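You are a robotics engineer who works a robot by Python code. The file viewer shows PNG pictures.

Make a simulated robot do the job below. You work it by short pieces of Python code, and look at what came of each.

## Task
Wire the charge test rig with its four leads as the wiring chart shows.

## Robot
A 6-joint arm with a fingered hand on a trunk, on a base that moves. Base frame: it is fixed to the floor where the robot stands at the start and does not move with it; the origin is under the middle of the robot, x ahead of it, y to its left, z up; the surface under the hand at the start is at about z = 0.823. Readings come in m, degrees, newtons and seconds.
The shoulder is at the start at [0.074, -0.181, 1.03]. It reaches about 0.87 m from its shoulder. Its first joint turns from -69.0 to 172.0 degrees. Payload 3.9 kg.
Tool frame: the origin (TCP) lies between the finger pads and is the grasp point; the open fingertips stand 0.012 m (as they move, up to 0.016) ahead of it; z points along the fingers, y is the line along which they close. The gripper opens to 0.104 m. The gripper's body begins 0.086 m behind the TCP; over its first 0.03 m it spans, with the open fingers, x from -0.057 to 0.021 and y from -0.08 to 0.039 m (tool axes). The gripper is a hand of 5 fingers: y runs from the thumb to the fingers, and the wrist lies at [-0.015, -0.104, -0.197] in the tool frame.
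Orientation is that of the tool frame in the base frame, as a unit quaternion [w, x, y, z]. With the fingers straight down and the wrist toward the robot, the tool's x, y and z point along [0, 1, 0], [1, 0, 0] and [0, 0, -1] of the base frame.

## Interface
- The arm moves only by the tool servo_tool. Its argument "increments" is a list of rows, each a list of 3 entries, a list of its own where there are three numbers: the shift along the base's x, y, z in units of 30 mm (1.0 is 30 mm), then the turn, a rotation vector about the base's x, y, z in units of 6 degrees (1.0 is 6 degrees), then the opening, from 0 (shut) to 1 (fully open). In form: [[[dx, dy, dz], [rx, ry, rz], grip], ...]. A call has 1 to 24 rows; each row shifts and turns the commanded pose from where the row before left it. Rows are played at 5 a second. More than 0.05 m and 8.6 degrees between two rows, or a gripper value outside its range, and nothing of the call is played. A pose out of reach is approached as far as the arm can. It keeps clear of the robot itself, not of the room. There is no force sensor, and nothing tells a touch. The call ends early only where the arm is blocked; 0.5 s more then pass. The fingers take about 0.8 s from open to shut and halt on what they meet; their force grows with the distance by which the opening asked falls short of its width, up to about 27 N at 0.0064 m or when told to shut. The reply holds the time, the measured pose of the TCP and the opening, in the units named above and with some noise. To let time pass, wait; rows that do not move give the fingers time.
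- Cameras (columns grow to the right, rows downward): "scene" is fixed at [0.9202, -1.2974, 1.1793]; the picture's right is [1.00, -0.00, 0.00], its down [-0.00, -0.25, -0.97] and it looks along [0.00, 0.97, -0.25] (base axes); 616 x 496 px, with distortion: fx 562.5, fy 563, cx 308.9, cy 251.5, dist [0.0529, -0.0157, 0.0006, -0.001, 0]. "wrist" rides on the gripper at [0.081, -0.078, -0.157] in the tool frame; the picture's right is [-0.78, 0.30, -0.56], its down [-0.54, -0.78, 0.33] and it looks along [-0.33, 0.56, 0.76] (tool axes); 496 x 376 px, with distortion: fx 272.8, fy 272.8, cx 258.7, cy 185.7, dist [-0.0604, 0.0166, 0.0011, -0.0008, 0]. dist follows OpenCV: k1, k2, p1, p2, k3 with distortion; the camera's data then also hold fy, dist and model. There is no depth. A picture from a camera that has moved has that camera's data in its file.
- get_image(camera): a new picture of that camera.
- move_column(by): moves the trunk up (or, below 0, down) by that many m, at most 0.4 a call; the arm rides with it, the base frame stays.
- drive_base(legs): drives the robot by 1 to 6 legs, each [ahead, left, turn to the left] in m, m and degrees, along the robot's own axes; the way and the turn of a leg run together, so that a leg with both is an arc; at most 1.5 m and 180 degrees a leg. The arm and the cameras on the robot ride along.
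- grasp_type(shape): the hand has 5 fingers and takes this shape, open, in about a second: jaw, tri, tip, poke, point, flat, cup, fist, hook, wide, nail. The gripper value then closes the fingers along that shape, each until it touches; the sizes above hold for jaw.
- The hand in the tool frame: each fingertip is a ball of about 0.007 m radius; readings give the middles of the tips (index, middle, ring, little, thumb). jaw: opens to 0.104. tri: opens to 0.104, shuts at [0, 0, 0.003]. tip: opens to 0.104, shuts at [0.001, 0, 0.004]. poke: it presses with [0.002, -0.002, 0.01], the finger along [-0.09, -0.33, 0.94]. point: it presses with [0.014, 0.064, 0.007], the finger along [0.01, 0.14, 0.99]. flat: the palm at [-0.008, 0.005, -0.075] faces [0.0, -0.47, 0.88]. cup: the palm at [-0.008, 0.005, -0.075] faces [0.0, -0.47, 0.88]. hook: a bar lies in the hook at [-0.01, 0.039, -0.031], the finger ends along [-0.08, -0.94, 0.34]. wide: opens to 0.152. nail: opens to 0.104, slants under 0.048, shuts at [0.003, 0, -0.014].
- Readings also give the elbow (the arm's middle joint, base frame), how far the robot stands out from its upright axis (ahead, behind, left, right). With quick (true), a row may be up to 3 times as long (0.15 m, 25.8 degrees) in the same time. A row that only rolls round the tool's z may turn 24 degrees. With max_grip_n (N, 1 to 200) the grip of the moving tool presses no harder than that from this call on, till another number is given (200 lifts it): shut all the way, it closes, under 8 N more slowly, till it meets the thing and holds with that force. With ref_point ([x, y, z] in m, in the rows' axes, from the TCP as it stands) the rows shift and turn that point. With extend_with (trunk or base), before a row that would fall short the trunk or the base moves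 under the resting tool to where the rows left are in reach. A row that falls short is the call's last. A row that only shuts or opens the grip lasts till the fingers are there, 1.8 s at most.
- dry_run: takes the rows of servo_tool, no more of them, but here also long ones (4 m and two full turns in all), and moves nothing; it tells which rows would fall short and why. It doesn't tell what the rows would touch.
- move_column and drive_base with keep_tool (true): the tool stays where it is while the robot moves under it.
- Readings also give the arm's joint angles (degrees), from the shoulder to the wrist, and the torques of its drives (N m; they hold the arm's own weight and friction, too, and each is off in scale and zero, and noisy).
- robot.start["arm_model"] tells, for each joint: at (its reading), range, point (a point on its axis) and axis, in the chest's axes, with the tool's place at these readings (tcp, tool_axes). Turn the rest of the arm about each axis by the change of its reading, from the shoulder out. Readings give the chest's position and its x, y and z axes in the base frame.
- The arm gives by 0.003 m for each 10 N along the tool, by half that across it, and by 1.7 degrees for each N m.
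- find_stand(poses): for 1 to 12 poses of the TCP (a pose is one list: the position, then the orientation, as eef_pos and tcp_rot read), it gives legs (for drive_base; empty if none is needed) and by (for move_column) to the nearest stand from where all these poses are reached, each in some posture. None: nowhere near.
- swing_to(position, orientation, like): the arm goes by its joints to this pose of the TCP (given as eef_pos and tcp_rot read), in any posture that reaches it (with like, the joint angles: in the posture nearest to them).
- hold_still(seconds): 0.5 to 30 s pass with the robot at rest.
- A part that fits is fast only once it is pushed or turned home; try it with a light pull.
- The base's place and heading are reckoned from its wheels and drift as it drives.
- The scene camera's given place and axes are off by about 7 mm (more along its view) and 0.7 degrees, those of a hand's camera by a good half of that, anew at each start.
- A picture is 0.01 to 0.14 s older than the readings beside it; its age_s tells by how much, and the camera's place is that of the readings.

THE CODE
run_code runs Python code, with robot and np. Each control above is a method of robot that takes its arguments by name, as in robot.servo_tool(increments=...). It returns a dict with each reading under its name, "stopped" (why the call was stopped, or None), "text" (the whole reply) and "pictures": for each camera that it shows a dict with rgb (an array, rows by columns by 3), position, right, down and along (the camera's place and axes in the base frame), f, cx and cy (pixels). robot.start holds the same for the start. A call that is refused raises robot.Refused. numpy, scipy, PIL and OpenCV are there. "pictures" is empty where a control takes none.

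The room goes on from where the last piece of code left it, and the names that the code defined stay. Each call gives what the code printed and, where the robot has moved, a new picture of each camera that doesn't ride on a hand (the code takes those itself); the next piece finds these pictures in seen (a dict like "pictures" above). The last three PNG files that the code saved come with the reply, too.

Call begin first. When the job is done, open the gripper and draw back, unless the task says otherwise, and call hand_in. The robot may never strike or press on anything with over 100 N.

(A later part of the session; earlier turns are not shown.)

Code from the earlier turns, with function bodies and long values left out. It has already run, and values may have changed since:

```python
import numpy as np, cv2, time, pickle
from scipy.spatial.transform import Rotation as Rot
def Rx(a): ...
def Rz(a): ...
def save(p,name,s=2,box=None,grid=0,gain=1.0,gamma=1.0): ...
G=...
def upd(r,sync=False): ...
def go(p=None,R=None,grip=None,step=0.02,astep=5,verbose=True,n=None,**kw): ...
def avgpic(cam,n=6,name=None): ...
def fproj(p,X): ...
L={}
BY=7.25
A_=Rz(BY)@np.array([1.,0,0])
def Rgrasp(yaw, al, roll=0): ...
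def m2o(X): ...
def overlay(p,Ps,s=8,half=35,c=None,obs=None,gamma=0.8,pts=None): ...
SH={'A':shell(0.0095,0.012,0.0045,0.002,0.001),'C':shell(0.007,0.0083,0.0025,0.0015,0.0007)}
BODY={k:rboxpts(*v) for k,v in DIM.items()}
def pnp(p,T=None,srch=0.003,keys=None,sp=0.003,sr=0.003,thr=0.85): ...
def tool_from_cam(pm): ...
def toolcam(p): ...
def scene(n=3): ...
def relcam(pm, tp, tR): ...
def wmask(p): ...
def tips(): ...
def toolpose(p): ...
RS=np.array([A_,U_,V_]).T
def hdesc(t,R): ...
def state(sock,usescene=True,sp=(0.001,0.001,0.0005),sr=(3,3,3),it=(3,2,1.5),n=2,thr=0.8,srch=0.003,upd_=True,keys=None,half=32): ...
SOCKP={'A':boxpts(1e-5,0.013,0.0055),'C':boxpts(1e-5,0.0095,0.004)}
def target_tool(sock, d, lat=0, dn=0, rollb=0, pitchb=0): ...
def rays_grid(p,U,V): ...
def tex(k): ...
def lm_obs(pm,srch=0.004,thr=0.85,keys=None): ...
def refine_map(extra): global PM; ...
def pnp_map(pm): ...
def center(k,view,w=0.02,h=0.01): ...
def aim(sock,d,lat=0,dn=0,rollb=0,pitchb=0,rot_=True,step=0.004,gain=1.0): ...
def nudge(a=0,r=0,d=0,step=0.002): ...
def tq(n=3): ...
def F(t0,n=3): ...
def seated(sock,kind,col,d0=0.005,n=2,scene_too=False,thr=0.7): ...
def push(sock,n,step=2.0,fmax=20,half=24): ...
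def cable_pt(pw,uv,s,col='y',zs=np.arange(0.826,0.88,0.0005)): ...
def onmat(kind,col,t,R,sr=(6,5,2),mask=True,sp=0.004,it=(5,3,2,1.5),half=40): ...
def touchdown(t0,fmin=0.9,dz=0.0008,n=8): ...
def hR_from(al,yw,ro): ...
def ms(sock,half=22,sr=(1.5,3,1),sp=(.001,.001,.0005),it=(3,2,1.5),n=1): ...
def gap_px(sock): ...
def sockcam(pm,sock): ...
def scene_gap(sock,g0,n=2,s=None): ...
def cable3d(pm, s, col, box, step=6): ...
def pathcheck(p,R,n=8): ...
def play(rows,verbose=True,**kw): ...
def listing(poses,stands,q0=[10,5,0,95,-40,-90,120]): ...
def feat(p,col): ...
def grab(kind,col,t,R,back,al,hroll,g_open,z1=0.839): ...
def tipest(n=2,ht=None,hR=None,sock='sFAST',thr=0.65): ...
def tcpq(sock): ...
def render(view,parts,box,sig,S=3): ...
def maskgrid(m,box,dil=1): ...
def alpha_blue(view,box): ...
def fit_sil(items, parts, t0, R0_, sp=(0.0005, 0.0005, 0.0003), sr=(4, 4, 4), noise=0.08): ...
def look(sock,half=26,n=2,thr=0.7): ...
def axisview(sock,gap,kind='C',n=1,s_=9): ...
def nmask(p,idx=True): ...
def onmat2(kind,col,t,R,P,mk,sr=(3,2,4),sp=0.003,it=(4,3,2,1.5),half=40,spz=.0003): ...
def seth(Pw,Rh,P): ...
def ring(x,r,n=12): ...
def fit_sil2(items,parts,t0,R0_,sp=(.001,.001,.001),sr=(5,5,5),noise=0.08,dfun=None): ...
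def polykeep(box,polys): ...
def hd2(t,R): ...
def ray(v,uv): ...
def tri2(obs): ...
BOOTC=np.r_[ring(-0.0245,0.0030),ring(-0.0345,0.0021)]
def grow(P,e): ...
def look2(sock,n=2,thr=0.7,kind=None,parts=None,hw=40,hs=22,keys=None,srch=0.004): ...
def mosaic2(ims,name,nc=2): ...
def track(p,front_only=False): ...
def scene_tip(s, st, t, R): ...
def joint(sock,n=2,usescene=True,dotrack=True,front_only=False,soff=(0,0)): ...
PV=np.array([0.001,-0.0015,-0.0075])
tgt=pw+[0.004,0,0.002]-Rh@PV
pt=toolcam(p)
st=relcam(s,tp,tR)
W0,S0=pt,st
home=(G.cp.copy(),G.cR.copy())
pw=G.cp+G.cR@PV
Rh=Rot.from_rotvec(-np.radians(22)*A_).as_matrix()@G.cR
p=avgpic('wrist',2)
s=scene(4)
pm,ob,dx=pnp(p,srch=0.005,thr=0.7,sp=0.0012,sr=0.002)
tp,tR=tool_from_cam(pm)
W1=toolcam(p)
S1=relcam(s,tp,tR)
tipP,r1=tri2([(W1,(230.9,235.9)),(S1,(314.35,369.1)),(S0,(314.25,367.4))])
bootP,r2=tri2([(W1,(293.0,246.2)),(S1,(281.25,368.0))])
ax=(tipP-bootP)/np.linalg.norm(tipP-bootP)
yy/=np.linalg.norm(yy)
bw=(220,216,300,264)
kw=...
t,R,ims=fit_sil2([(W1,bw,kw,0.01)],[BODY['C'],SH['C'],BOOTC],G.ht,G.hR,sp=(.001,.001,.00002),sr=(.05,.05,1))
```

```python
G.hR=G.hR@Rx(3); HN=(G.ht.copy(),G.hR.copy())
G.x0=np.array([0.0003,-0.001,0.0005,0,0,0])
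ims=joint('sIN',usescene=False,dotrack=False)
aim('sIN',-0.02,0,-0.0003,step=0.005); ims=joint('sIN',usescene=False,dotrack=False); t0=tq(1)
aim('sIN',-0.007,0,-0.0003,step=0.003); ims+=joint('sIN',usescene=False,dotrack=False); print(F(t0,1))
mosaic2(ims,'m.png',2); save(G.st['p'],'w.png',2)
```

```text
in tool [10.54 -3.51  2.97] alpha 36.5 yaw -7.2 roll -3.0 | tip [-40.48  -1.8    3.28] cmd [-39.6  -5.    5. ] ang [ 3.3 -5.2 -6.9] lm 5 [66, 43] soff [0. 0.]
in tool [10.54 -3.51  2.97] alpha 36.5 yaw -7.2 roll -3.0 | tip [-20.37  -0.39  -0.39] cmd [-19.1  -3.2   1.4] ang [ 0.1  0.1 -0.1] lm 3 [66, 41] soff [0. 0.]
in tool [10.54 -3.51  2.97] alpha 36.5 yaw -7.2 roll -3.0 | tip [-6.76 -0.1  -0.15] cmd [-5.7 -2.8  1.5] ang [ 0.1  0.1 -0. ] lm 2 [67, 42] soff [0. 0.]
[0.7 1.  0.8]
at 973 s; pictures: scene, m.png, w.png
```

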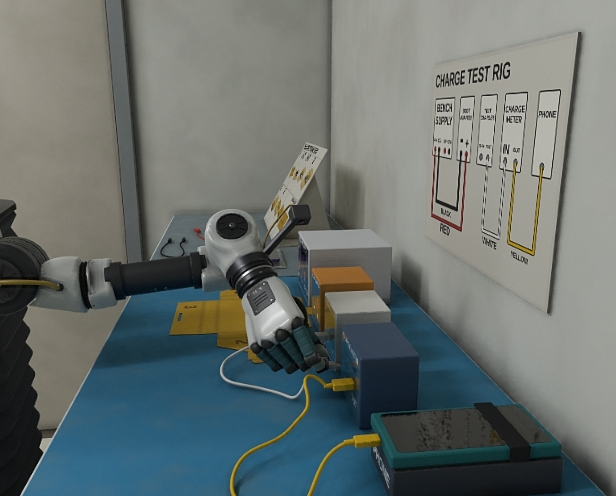

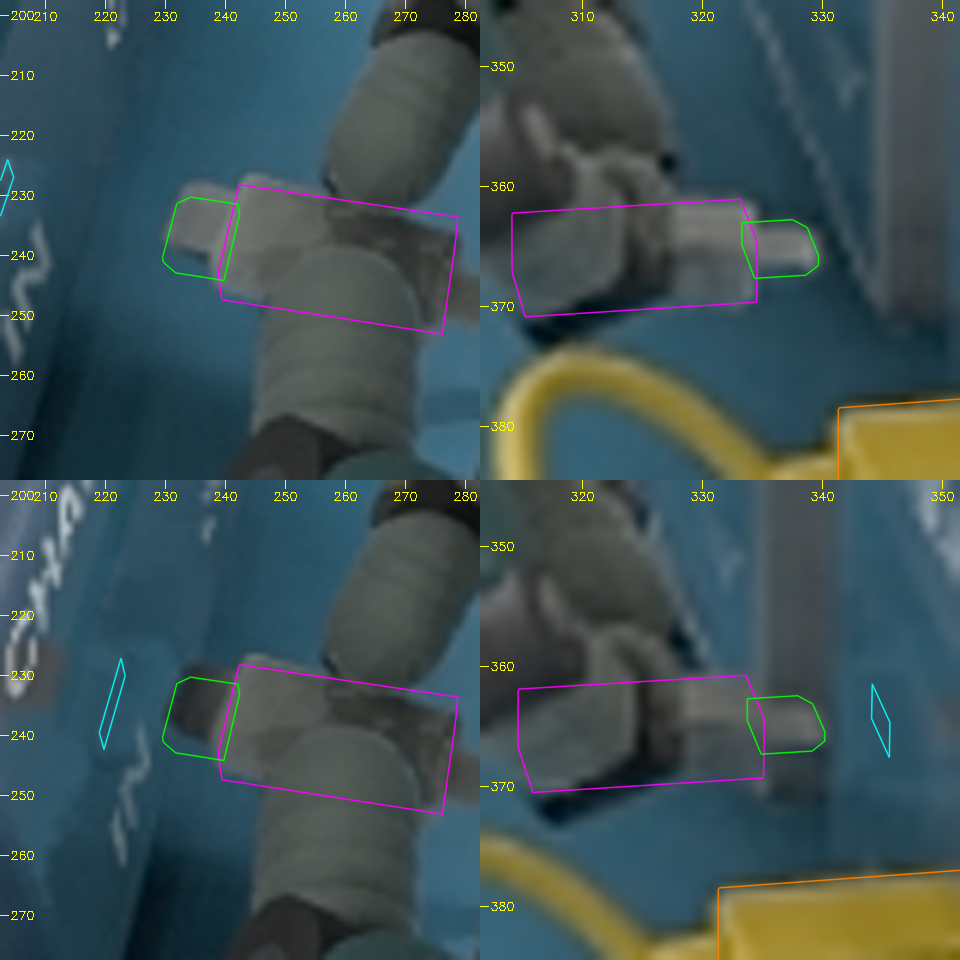

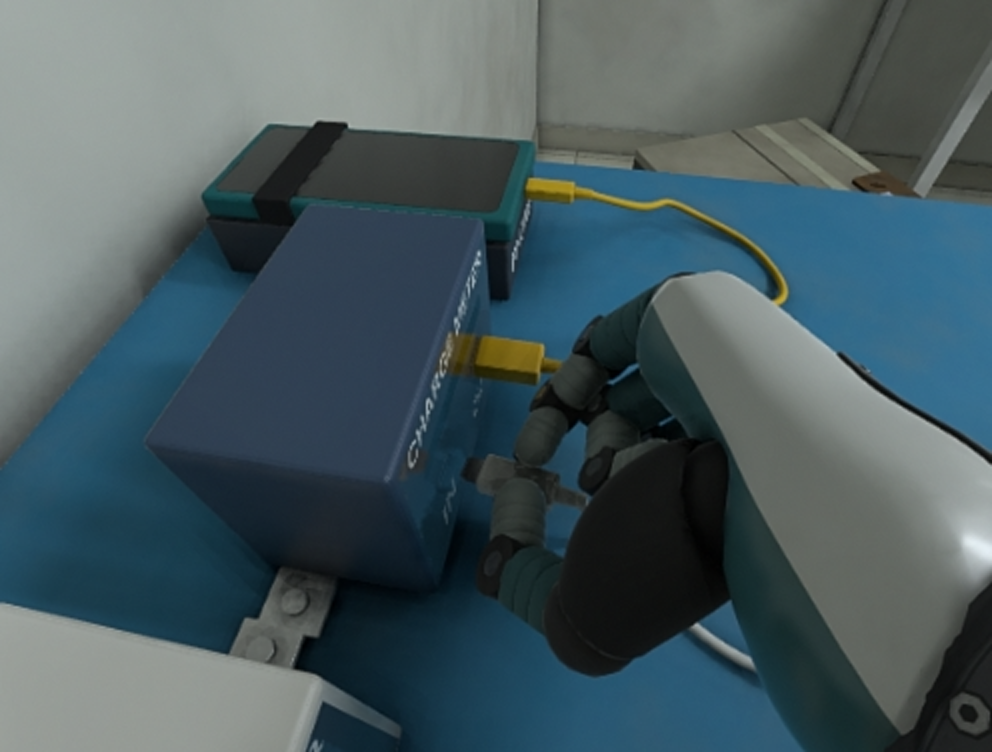

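```python
kw=polykeep(bw,[[(234,216),(253,216),(253,232),(250,240),(245,247),(245,258),(234,258)],[(277,228),(286,228),(287,244),(292,248),(292,256),(286,260),(277,260)]])
kwf=polykeep(bw,[[(222,216),(253,216),(253,232),(250,240),(245,247),(245,258),(222,258)],[(277,228),(286,228),(287,244),(292,248),(292,256),(286,260),(277,260)]])
kw=kwf
G.hR=Rz(4)@G.hR; G.ht=G.ht+[0,0.001,0]
ims=joint('sIN',usescene=False); print(np.round(np.array(G.st['p']['tips'])[[0,4]].ravel()*1e3,1))
st=G.st; yaw=st['ang'][2]; print(yaw)
# turn the hand about the tip so that the plug keeps about +3 degrees of yaw
tipo=G.cp+G.cR@(G.ht+G.hR[:,0]*0.007); D=Rz(yaw-3)
go(tipo+D@(G.cp-tipo)+G.T[0]@RS@(np.array([-0.003,0,-0.0002])-st['e']),D@G.cR,step=0.002,astep=2,verbose=False)
ims+=joint('sIN',usescene=False); print(np.round(np.array(G.st['p']['tips'])[[0,4]].ravel()*1e3,1))
mosaic2(ims,'m.png',2)
```

```text
dx [-0.11  0.58 -0.01 -0.   -0.02  5.07  0.   -0.    0.24 -0.2 ] sd [0.08 0.06 0.02 0.05 0.06 0.16]
in tool [10.43 -1.93  2.96] alpha 36.8 yaw 1.1 roll -5.4 | tip [-6.93  2.37 -0.49] cmd [-6.1 -0.2  1.5] ang [2.5 0.5 8.2] lm 3 [67, 42] soff [0. 0.]
[  2.4   8.6 -13.3   3.8 -12.5 -15. ]
8.186051681023498
dx [-0.32 -0.45 -0.   -0.   -0.   -1.93  0.   -0.    0.03 -0.27] sd [0.08 0.06 0.02 0.05 0.05 0.18]
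in tool [10.11 -2.38  2.96] alpha 36.6 yaw -0.8 roll -5.4 | tip [-3.55 -0.18  0.43] cmd [-2.4 -3.3  1.9] ang [2.6 0.2 1.5] lm 2 [61, 42] soff [0. 0.]
[  2.4   8.6 -13.3   3.8 -12.5 -15. ]
at 974 s; pictures: scene, m.png
```

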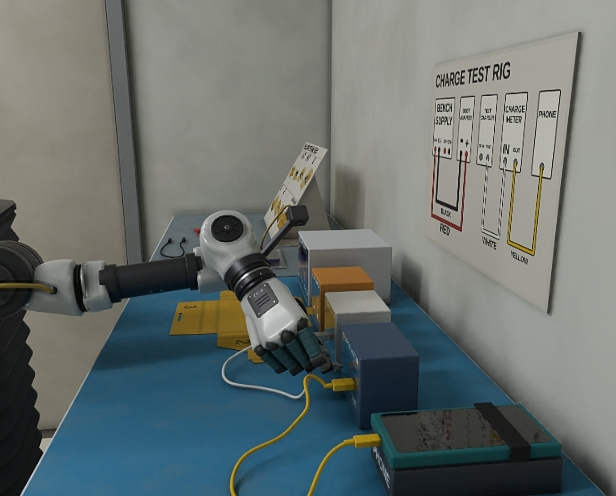

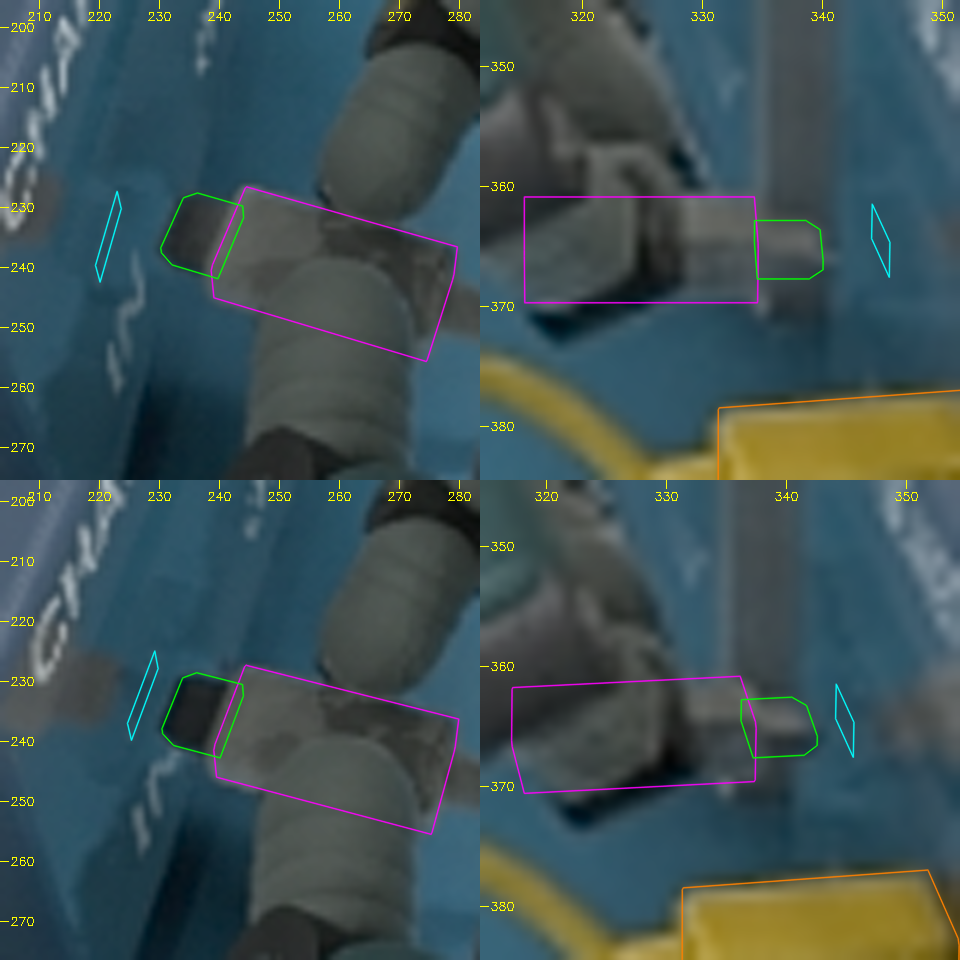

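```python
t1=tq(2)
nudge(2.2,0.1,-0.5); allims=joint('sIN',usescene=False,n=1)
for i in range(3):
    nudge(1.5); f=F(t1,1); print(i,f)
    ims=joint('sIN',usescene=False,n=1,dotrack=False); allims+=ims
    if abs(f[0])>3: break
mosaic2(allims,'m.png',4)
```

```text
dx [ 0.29 -0.13 -0.01  0.   -0.    0.18  0.   -0.    0.04 -0.34] sd [0.09 0.06 0.02 0.05 0.05 0.17]
in tool [10.41 -2.51  2.95] alpha 36.6 yaw -0.7 roll -5.4 | tip [-0.98  0.62  0.24] cmd [ 0.  -3.3  1.3] ang [2.5 0.2 1.7] lm 2 [54, 42] soff [0. 0.]
0 [-2.3 -0.3 -0.6]
in tool [10.41 -2.51  2.95] alpha 36.6 yaw -0.7 roll -5.4 | tip [-0.26  0.43  0.12] cmd [ 1.5 -3.3  1.3] ang [2.6 0.2 1.7] lm 2 [51, 42] soff [0. 0.]
1 [-3.   0.2 -0.5]
in tool [10.41 -2.51  2.95] alpha 36.6 yaw -0.7 roll -5.4 | tip [0.52 0.34 0.04] cmd [ 3.  -3.3  1.3] ang [2.6 0.  1.7] lm 2 [48, 42] soff [0. 0.]
2 [-4.1 -0.2 -1.3]
in tool [10.41 -2.51  2.95] alpha 36.6 yaw -0.7 roll -5.4 | tip [ 1.49  0.26 -0.39] cmd [ 4.5 -3.3  1.3] ang [2.6 0.2 1.7] lm 2 [46, 42] soff [0. 0.]
at 979 s; pictures: scene, m.png
```

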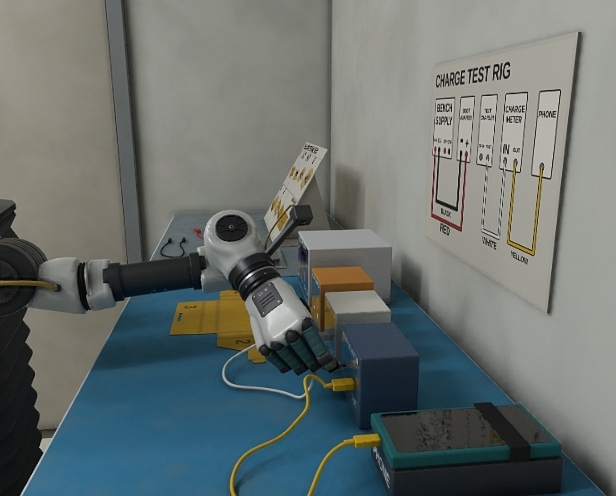

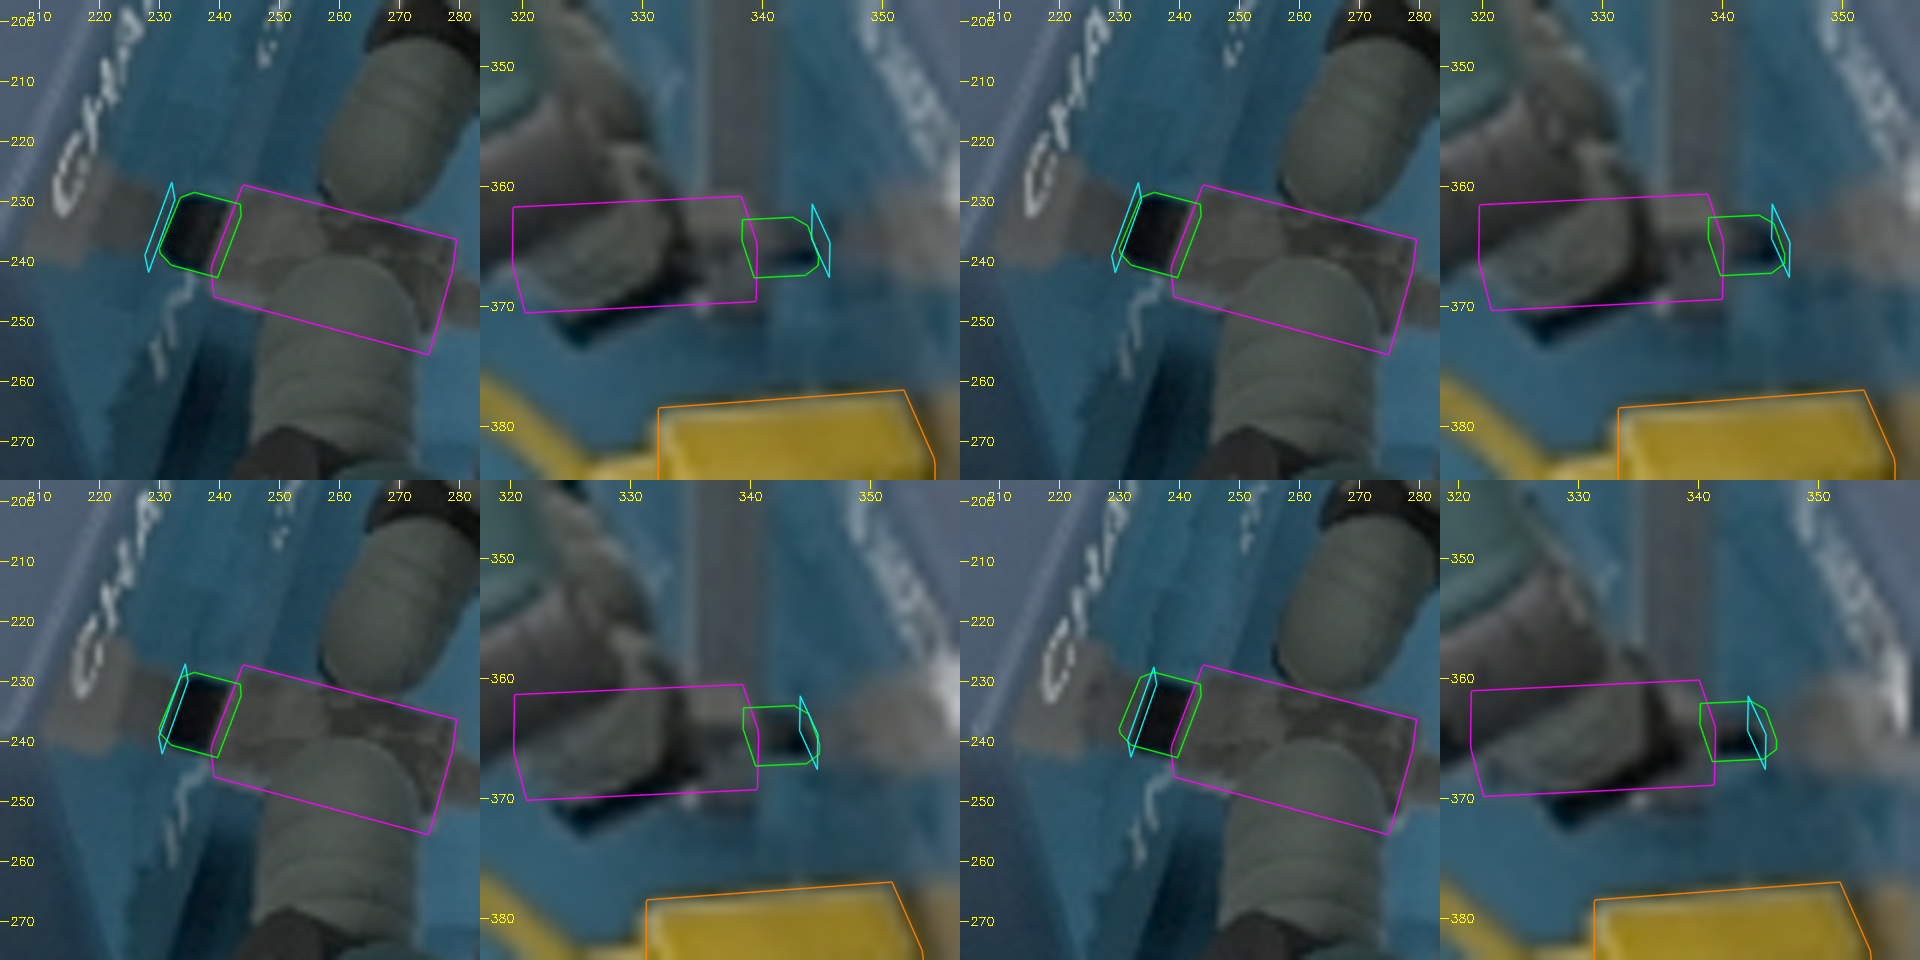

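```python
go(G.cp,grip=0,max_grip_n=15,verbose=False); allims=[]
for i in range(4):
    e=G.st['e']*1e3
    nudge(1.5,np.clip(-e[1]*0.5,-.3,.3),np.clip(-e[2]*0.7,-.4,.5)); f=F(t1,1); print(i,f)
    ims=joint('sIN',usescene=False,n=1,dotrack=False); allims+=ims; print(np.round(np.array(G.st['p']['tips'])[[0,4]].ravel()*1e3,1))
    if abs(f[0])>9: break
mosaic2(allims,'m.png',4)
```

```text
0 [-5.4  0.1 -1.2]
in tool [10.41 -2.51  2.95] alpha 36.6 yaw -0.7 roll -5.4 | tip [ 2.69 -0.06 -0.1 ] cmd [ 6.  -3.4  1.5] ang [2.6 0.1 1.7] lm 3 [44, 42] soff [0. 0.]
[  2.9  10.  -13.1   0.8 -12.6 -15. ]
1 [-8.8 -0.5 -1.8]
in tool [10.41 -2.51  2.95] alpha 36.6 yaw -0.7 roll -5.4 | tip [ 3.58  0.38 -0.2 ] cmd [ 7.5 -3.4  1.6] ang [2.6 0.1 1.8] lm 2 [40, 42] soff [0. 0.]
[  2.9  10.  -13.1   0.8 -12.6 -15. ]
2 [-4.3  0.9 -0.6]
in tool [10.41 -2.51  2.95] alpha 36.6 yaw -0.7 roll -5.4 | tip [ 7.26 -0.9  -0.63] cmd [ 9.  -3.6  1.8] ang [2.7 0.3 1.7] lm 1 [36, 41] soff [0. 0.]
[  2.7  10.  -12.5   2.3 -11.5 -15.1]
3 [-6.9 -0.5 -1.5]
in tool [10.41 -2.51  2.95] alpha 36.6 yaw -0.7 roll -5.4 | tip [ 7.39 -0.61 -0.17] cmd [10.5 -3.3  2.2] ang [2.7 0.3 1.7] lm 1 [35, 41] soff [0. 0.]
[  2.7  10.  -12.5   2.3 -11.5 -15.1]
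at 984 s; pictures: scene, m.png
```

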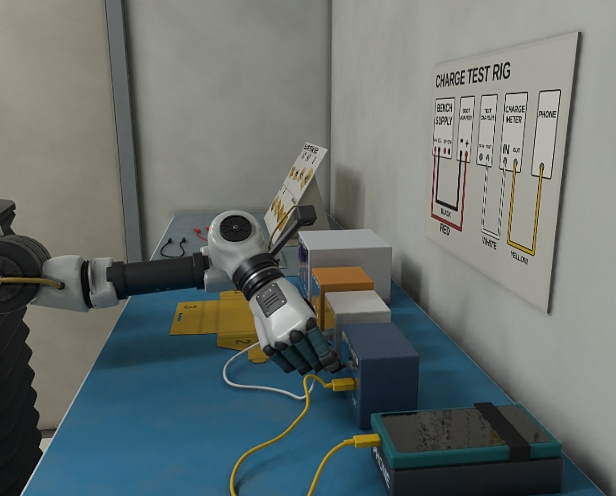

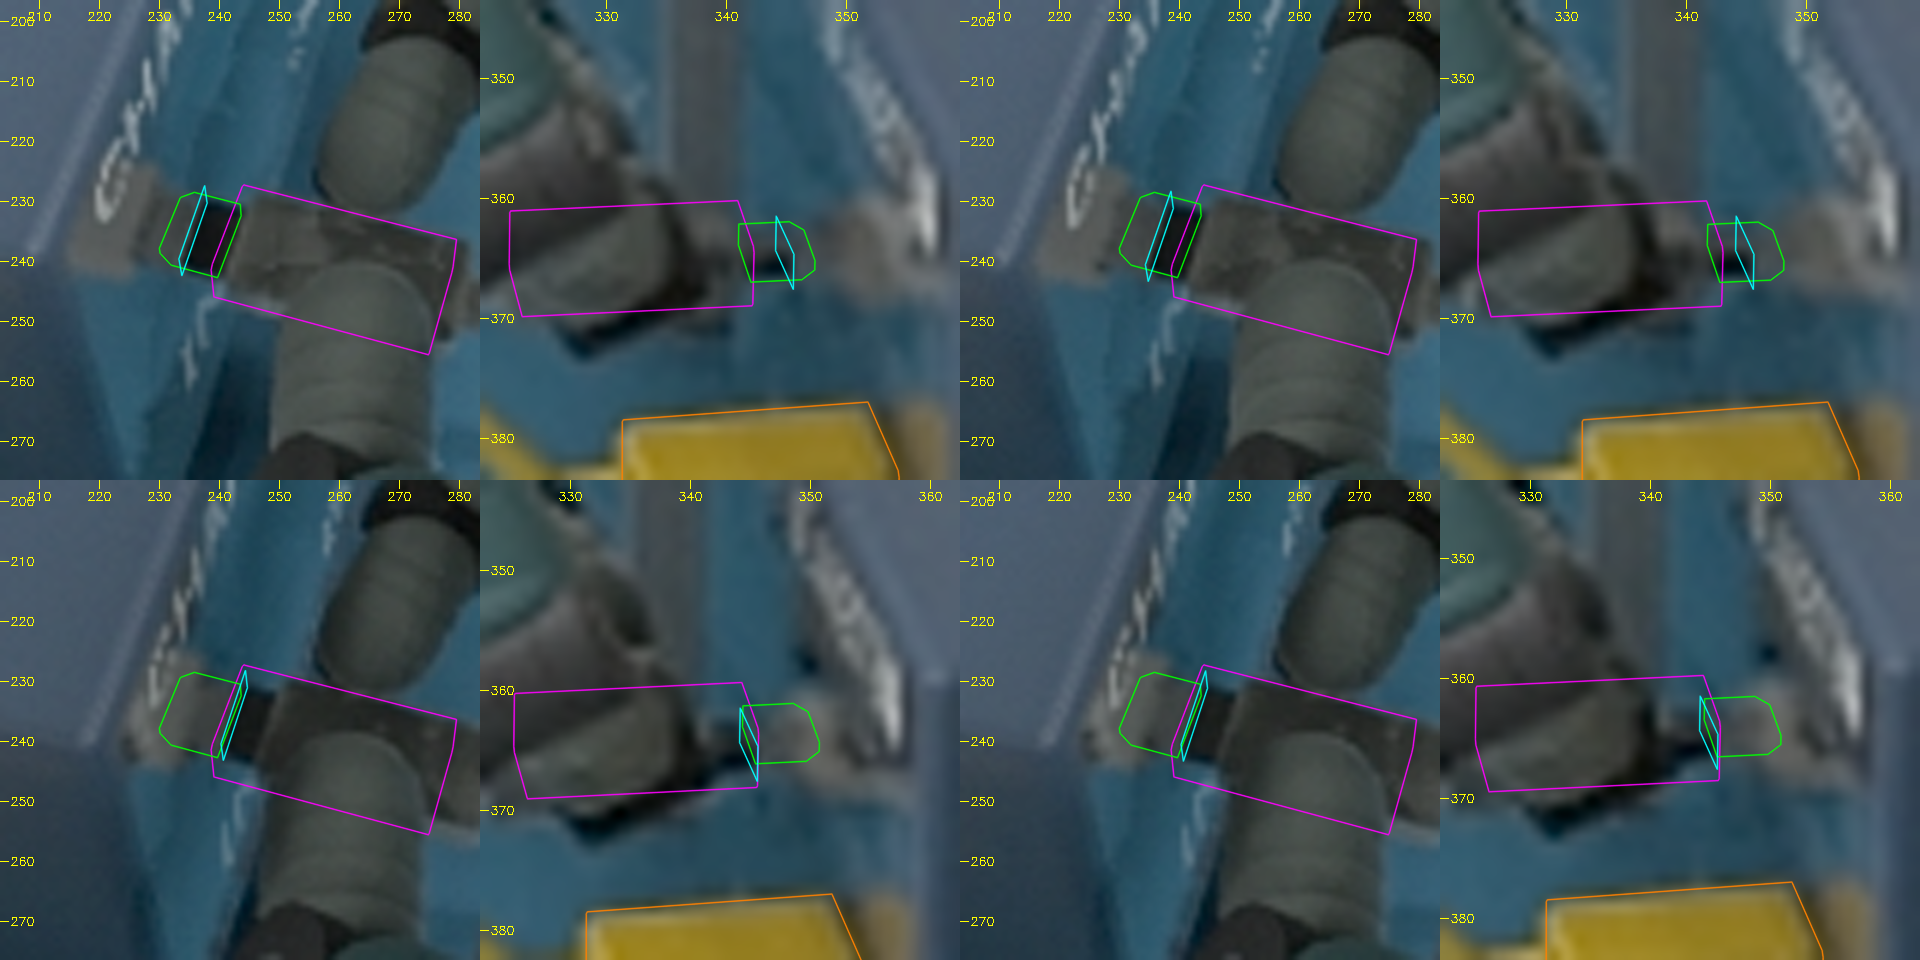

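```python
def nv(sock='sIN',gap=4.5,n=1):
    G.ht0=G.ht; ims=joint(sock,usescene=False,n=n,dotrack=False); pm=G.st['pm']; s=G.st['s']; P=[(BODY['C']+[-gap*1e-3,0,0])@RS.T+L[sock]['X'],SOCKP['C']@RS.T+L[sock]['X']]; c=L[sock]['X']-0.014*A_
    print('   tips',np.round(np.array(G.st['p']['tips'])[[0,4]].ravel()*1e3,1))
    return [overlay(pm,P,7,34,c=fproj(pm,c[None])[0],gamma=.55),overlay(s,P,12,20,c=fproj(s,c[None])[0],gamma=.55)]
go(G.cp,grip=0,max_grip_n=24,verbose=False); print(F(t1,1)); allims=nv()
for i in range(3):
    nudge(1.5,0.1,0.25); f=F(t1,1); print(i,f); allims+=nv()
    if abs(f[0])>14: break
mosaic2(allims,'m.png',4)
```

```text
[-6.9 -0.4 -1.2]
in tool [10.41 -2.51  2.95] alpha 36.6 yaw -0.7 roll -5.4 | tip [ 7.24 -0.77 -0.23] cmd [10.5 -3.3  2.2] ang [2.7 0.2 1.7] lm 1 [35, 41] soff [0. 0.]
   tips [  3.8   9.9 -11.9   2.3 -11.5 -15.1]
0 [-8.8 -0.9 -1. ]
in tool [10.41 -2.51  2.95] alpha 36.6 yaw -0.7 roll -5.4 | tip [7.67 0.17 0.46] cmd [12.  -3.2  2.4] ang [2.6 0.2 1.8] lm 2 [36, 41] soff [0. 0.]
   tips [  3.8   9.9 -11.9   2.3 -11.5 -15.1]
1 [-11.6   0.3  -2.1]
in tool [10.41 -2.51  2.95] alpha 36.6 yaw -0.7 roll -5.4 | tip [8.35 0.14 0.37] cmd [13.5 -3.1  2.7] ang [2.6 0.2 1.8] lm 2 [33, 42] soff [0. 0.]
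   tips [  3.8   9.9 -11.9   2.3 -11.5 -15.1]
2 [-12.2   0.3  -1.6]
in tool [10.41 -2.51  2.95] alpha 36.6 yaw -0.7 roll -5.4 | tip [ 8.54  0.39 -0.08] cmd [15.  -3.   2.9] ang [2.7 0.1 1.8] lm 0 [28, 41] soff [0. 0.]
   tips [  3.8   9.9 -11.9   2.3 -11.5 -15.1]
at 988 s; pictures: scene, m.png
```

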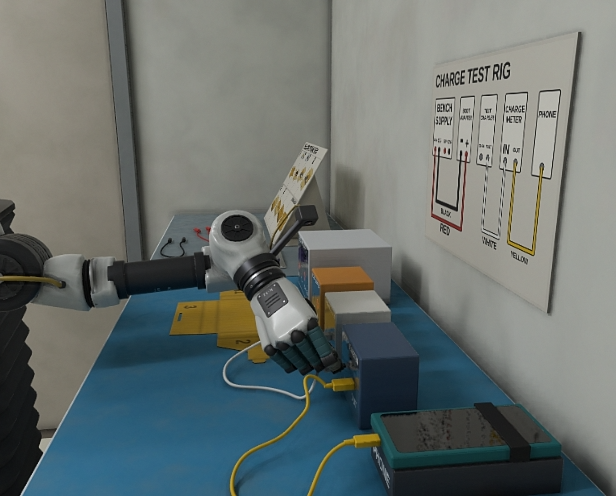

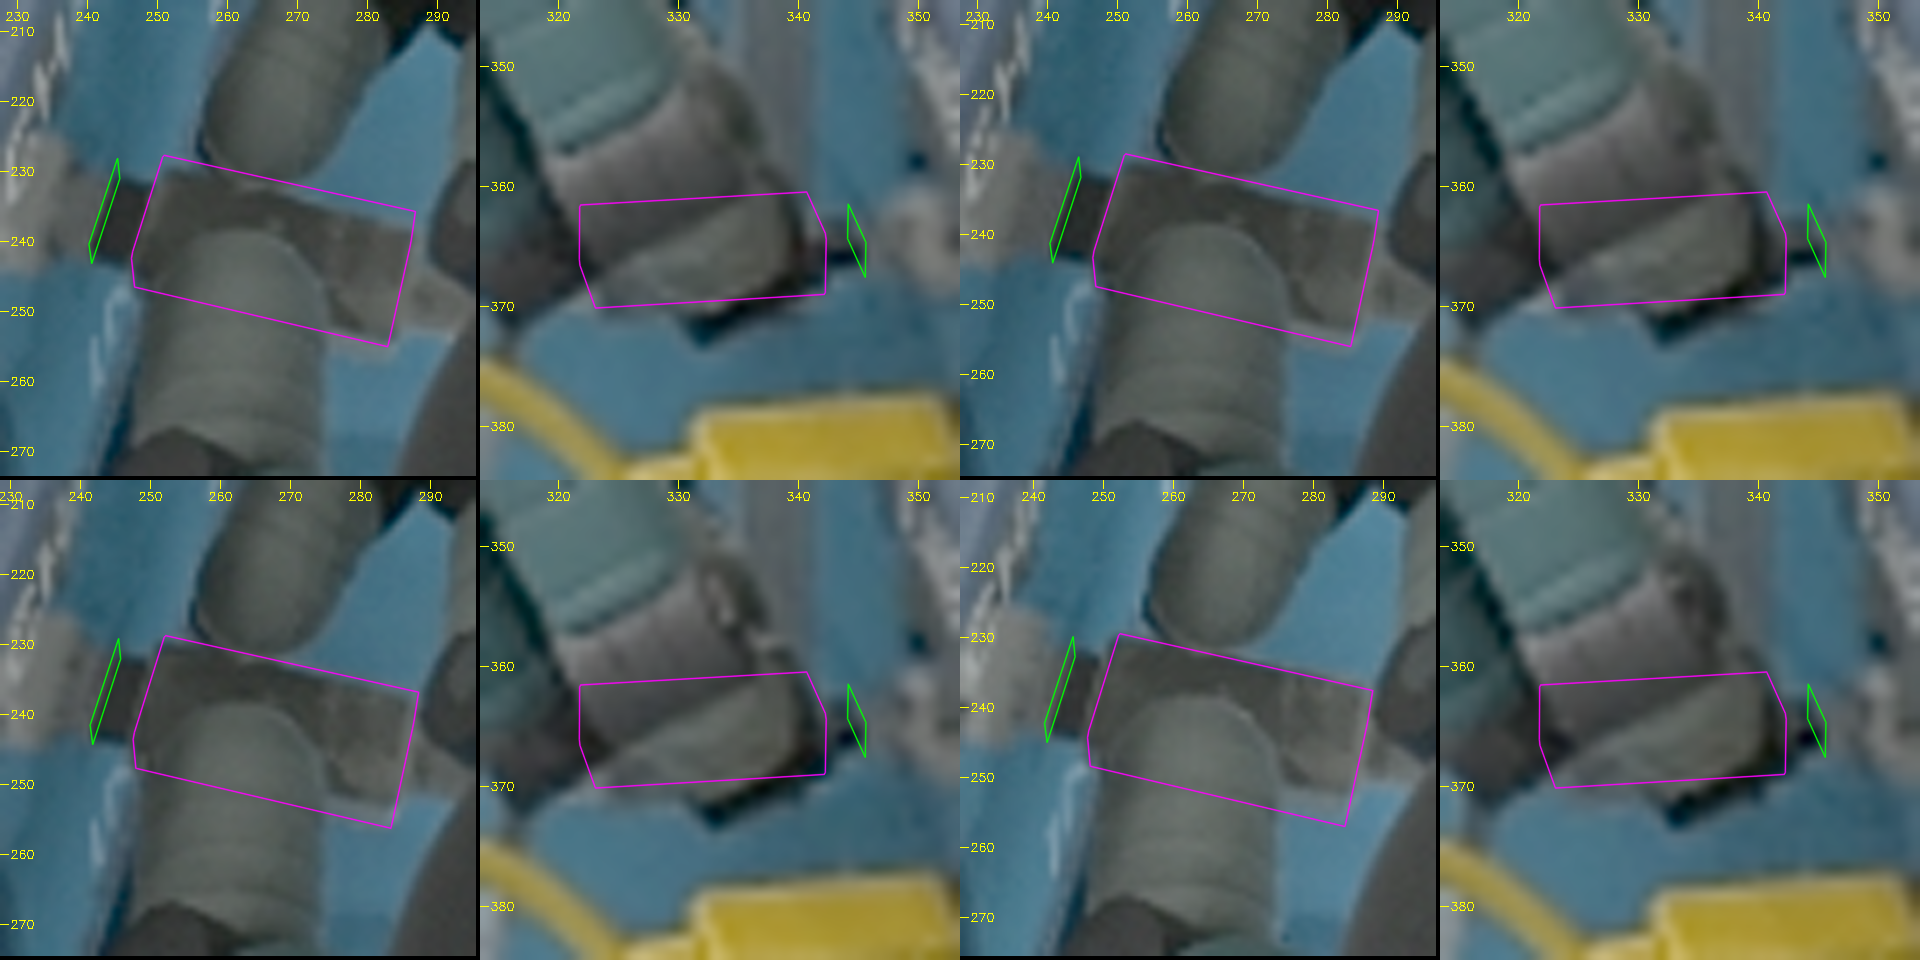

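```python
go(G.cp,grip=0,max_grip_n=27,verbose=False); allims=[]
for i in range(4):
    nudge(1.5,-0.15,0.1); f=F(t1,1); print(i,f); allims+=nv()[:1]
    if abs(f[0])>17 or G.st['e'][0]>0.0115: break
mosaic2(allims,'m.png',4)
```

```text
0 [-10.    1.4  -1.4]
in tool [10.41 -2.51  2.95] alpha 36.6 yaw -0.7 roll -5.4 | tip [11.58  0.78  0.82] cmd [16.5 -3.1  3. ] ang [2.5 0.2 1.9] lm 0 [23, 43] soff [0. 0.]
   tips [  3.8   9.9 -11.9   2.2 -10.6 -14.9]
at 989 s; pictures: scene, m.png
```

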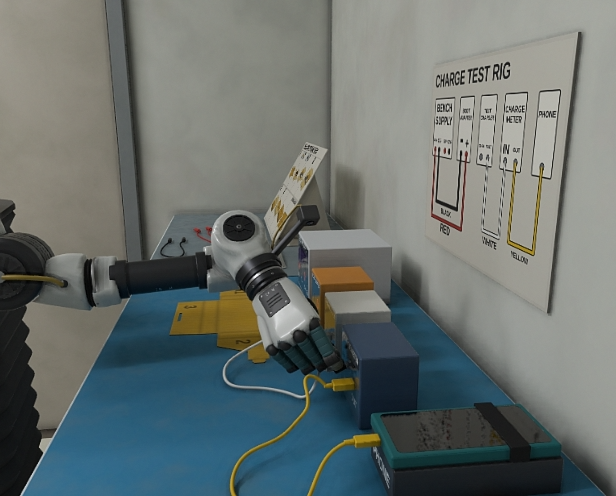

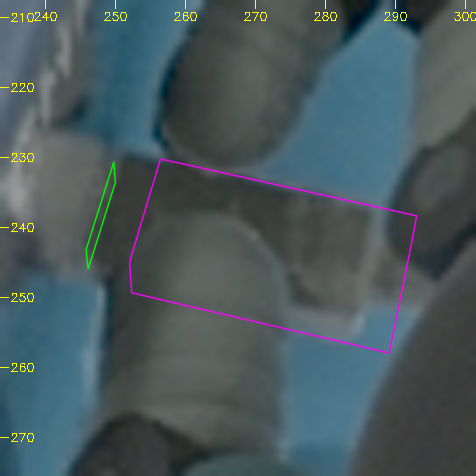

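```python
allims=[]
for i in range(4):
    nudge(1.3,-0.3,-0.1); f=F(t1,1); print(i,f); im=nv(gap=0.5)[:1]
    if abs(f[0])>14.5: break
allims+=im
go(G.cp,grip=0,max_grip_n=18,verbose=False)
for i in range(10):
    nudge(-2.5 if f[0]<-5 else -1.5,0.1,-0.15 if f[0]<-3 else 0); f=F(t1,1); print(f)
    if f[0]>3.2: break
allims+=nv(gap=0.5)[:1]
for i in range(5):
    nudge(2); f=F(t1,1); print(f)
    if f[0]<-5: break
for i in range(5):
    nudge(-1.5); f=F(t1,1); print(f)
    if f[0]>-1.2: break
allims+=nv(gap=0.5)[:1]
mosaic2(allims,'m.png',3)
```

```text
0 [-9.5  0.5 -2.5]
in tool [10.41 -2.51  2.95] alpha 36.6 yaw -0.7 roll -5.4 | tip [14.03  0.92  0.72] cmd [17.8 -3.4  2.9] ang [2.4 0.4 1.9] lm 0 [23, 42] soff [0. 0.]
   tips [  3.8   9.9 -11.9   2.7 -10.6 -15.1]
1 [-11.2   0.3  -2.1]
in tool [10.41 -2.51  2.95] alpha 36.6 yaw -0.7 roll -5.4 | tip [13.99  0.84  0.58] cmd [19.1 -3.7  2.8] ang [2.4 0.4 1.9] lm 0 [23, 40] soff [0. 0.]
   tips [  3.8   9.9 -11.9   2.7 -10.6 -15.1]
2 [-13.5  -0.5  -2.5]
in tool [10.41 -2.51  2.95] alpha 36.6 yaw -0.7 roll -5.4 | tip [14.02  0.72  0.46] cmd [20.4 -4.   2.7] ang [2.5 0.3 1.9] lm 0 [22, 40] soff [0. 0.]
   tips [  3.8   9.9 -11.9   2.7 -10.6 -15.1]
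3 [-16.    0.4  -3. ]
in tool [10.41 -2.51  2.95] alpha 36.6 yaw -0.7 roll -5.4 | tip [14.85  0.23 -0.33] cmd [21.7 -4.3  2.6] ang [2.6 0.2 2. ] lm 0 [21, 41] soff [0. 0.]
   tips [  3.8   9.9 -11.9   2.7 -10.6 -15.1]
[-9.1  2.7 -2. ]
[-4.2  4.4 -1.6]
[-1.6  2.7 -1.7]
[ 0.2  3.1 -1.2]
[ 1.8  2.3 -0.9]
[5.7 2.8 1. ]
in tool [10.41 -2.51  2.95] alpha 36.6 yaw -0.7 roll -5.4 | tip [11.95 -0.85 -0.59] cmd [10.7 -3.7  2.2] ang [2.7 0.4 1.6] lm 0 [24, 42] soff [0. 0.]
   tips [  4.4   8.  -12.3   5.7 -11.8 -14.2]
[-0.6  3.  -0.5]
[-4.1  0.8 -1.5]
[-2.3 -3.7 -1. ]
[-7.5 -3.7 -1.6]
[-6.2 -4.7 -1.5]
[-1.1 -3.7 -1. ]
in tool [10.41 -2.51  2.95] alpha 36.6 yaw -0.7 roll -5.4 | tip [15.56 -2.72 -0.73] cmd [15.7 -3.7  2.2] ang [2.6 0.4 1.8] lm 0 [22, 42] soff [0. 0.]
   tips [  5.    3.5 -14.9   1.9  -6.7 -16.1]
at 1006 s; pictures: scene, m.png
```

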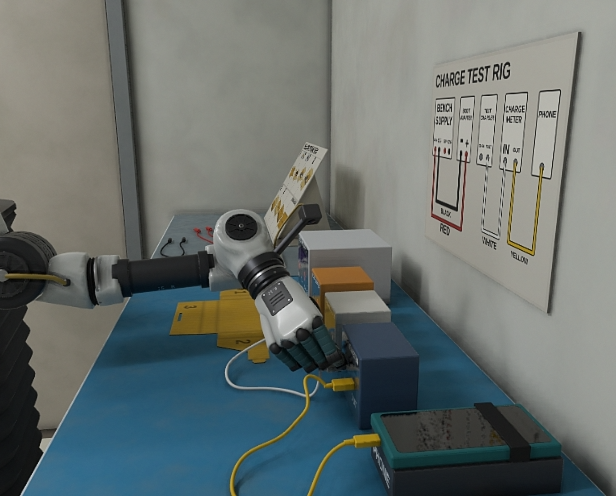

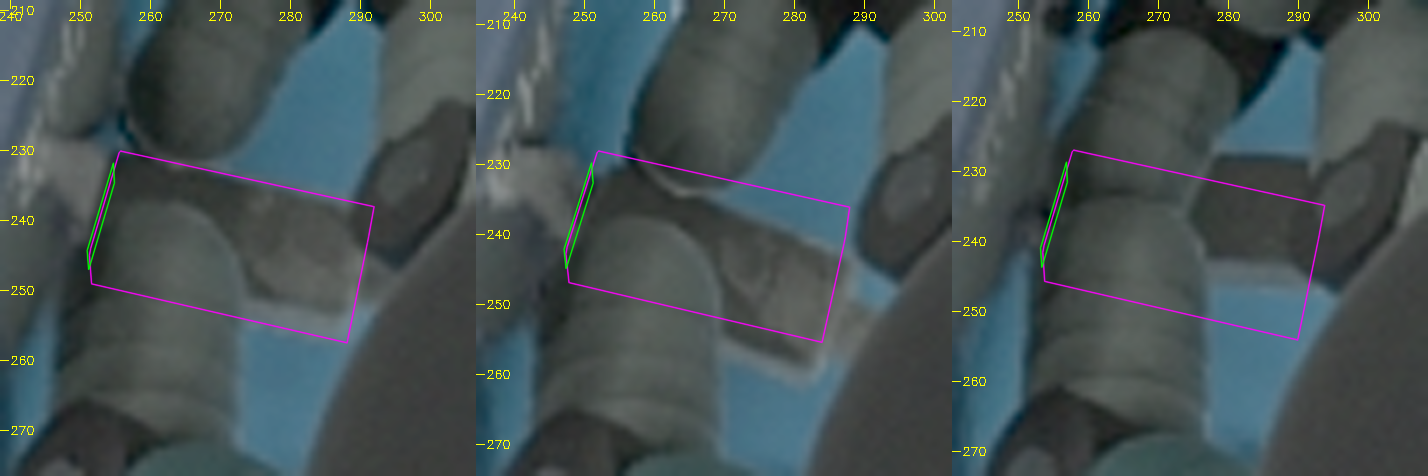

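```python
nudge(-2,1,-1.5); go(G.cp,grip=0.2,verbose=False)
nudge(-8,0,-6,step=0.004); nudge(-15,0,-18,step=0.005)
ims=joint('sIN',usescene=False,n=3,dotrack=False); pm=G.st['pm']; s=G.st['s']
P=[(BODY['C']+[-0.0004,0,0])@RS.T+L['sIN']['X'],SOCKP['C']@RS.T+L['sIN']['X']]; c=L['sIN']['X']-0.014*A_
mosaic2([overlay(pm,P,12,30,c=fproj(pm,c[None])[0],gamma=.55),overlay(s,P,18,20,c=fproj(s,c[None])[0],gamma=.55)],'m.png',2); save(G.st['p'],'w.png',2)
```

```text
in tool [10.41 -2.51  2.95] alpha 36.6 yaw -0.7 roll -5.4 | tip [ -9.89  -0.09 -24.99] cmd [ -9.3  -2.7 -23.3] ang [2.6 0.2 1.7] lm 2 [47, 40] soff [0. 0.]
at 1011 s; pictures: scene, m.png, w.png
```

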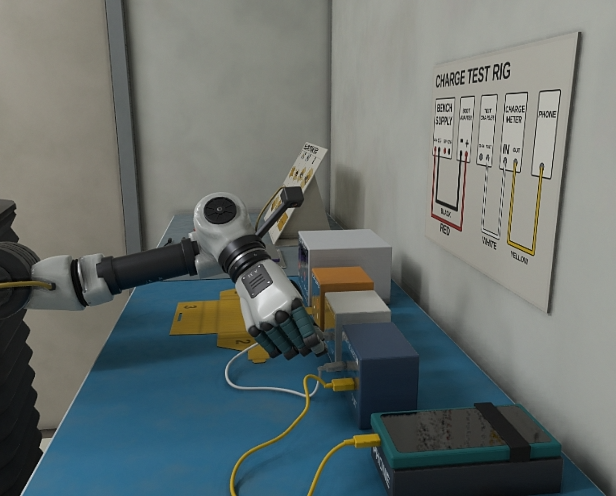

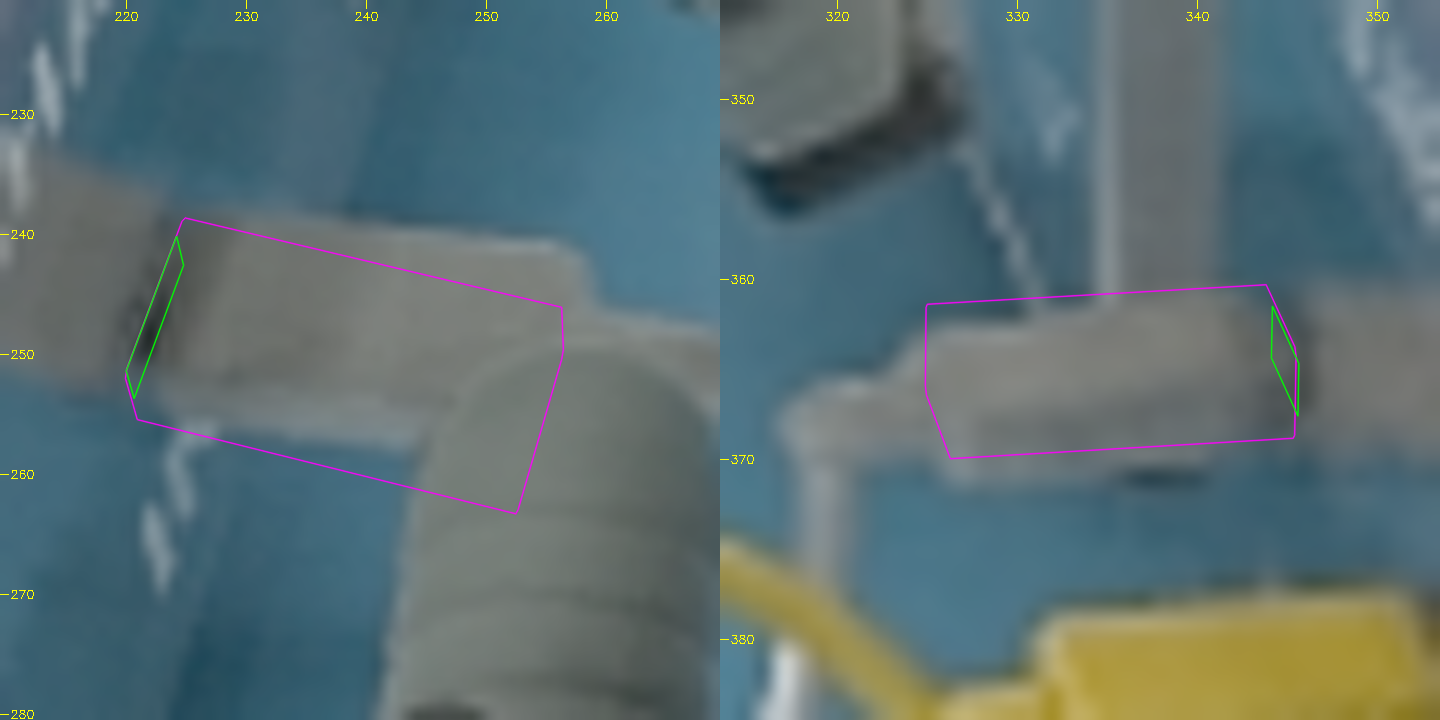

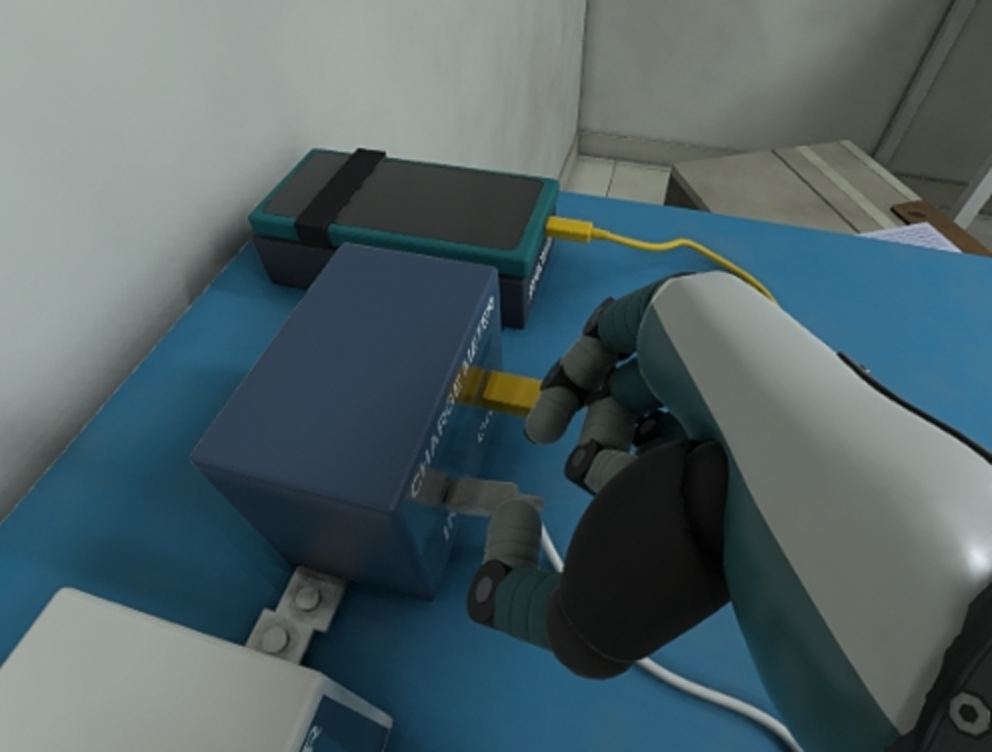

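```python
nudge(-35,-5,-45,step=0.01)
r=robot.grasp_type(shape='tip'); upd(r); G.grip=1.0
go(G.cp,grip=0.24,verbose=False); print(np.round(np.array(G.r['fingertips'])[[0,4]].ravel()*1e3,1))
PT=np.array([0.0006,-0.0012,0.0046])
def pinch_to(sock,a,r_,d,Rh,step=0.005,off=np.zeros(3)):
    go(m2o(L[sock]['X']+RS@(np.array([a,r_,d])*1e-3-off))-Rh@PT,Rh,step=step,astep=3,verbose=False)
Rh=G.T[0]@Rgrasp(BY,38,0); OFF=np.array([-0.6,2.7,-1.6])*1e-3
pinch_to('sIN',-25,2,-22,Rh,step=0.008,off=OFF)
def pinchpos(sock):
    G.ht,G.hR=PT-np.array([0.007,0,0]),np.eye(3); ims=joint(sock,usescene=False,n=1,dotrack=False); return G.st['e']*1e3
e=pinchpos('sIN')
nudge(-19-e[0],2-e[1],-8-e[2],step=0.004); e=pinchpos('sIN')
mosaic2(nv(gap=0.4),'m.png',2); save(G.st['p'],'w.png',2)
```

```text
[  0.2  17.3   2.2  -0.6 -19.1   2.4]
in tool [-6.4 -1.2  4.6] alpha 0.0 yaw 0.0 roll 0.0 | tip [-25.16   2.31 -22.52] cmd [-24.4  -0.7 -20.4] ang [-0.2 37.6 -0.3] lm 2 [41, 40] soff [0. 0.]
in tool [-6.4 -1.2  4.6] alpha 0.0 yaw 0.0 roll 0.0 | tip [-18.66   1.16  -8.33] cmd [-18.2  -1.   -5.9] ang [-0.1 37.6 -0.4] lm 2 [43, 42] soff [0. 0.]
in tool [-6.4 -1.2  4.6] alpha 0.0 yaw 0.0 roll 0.0 | tip [-18.65   1.15  -8.32] cmd [-18.2  -1.   -5.9] ang [-0.1 37.6 -0.4] lm 2 [44, 42] soff [0. 0.]
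   tips [ -0.2  18.7   4.5   0.3 -19.5   3.4]
at 1019 s; pictures: scene, m.png, w.png
```

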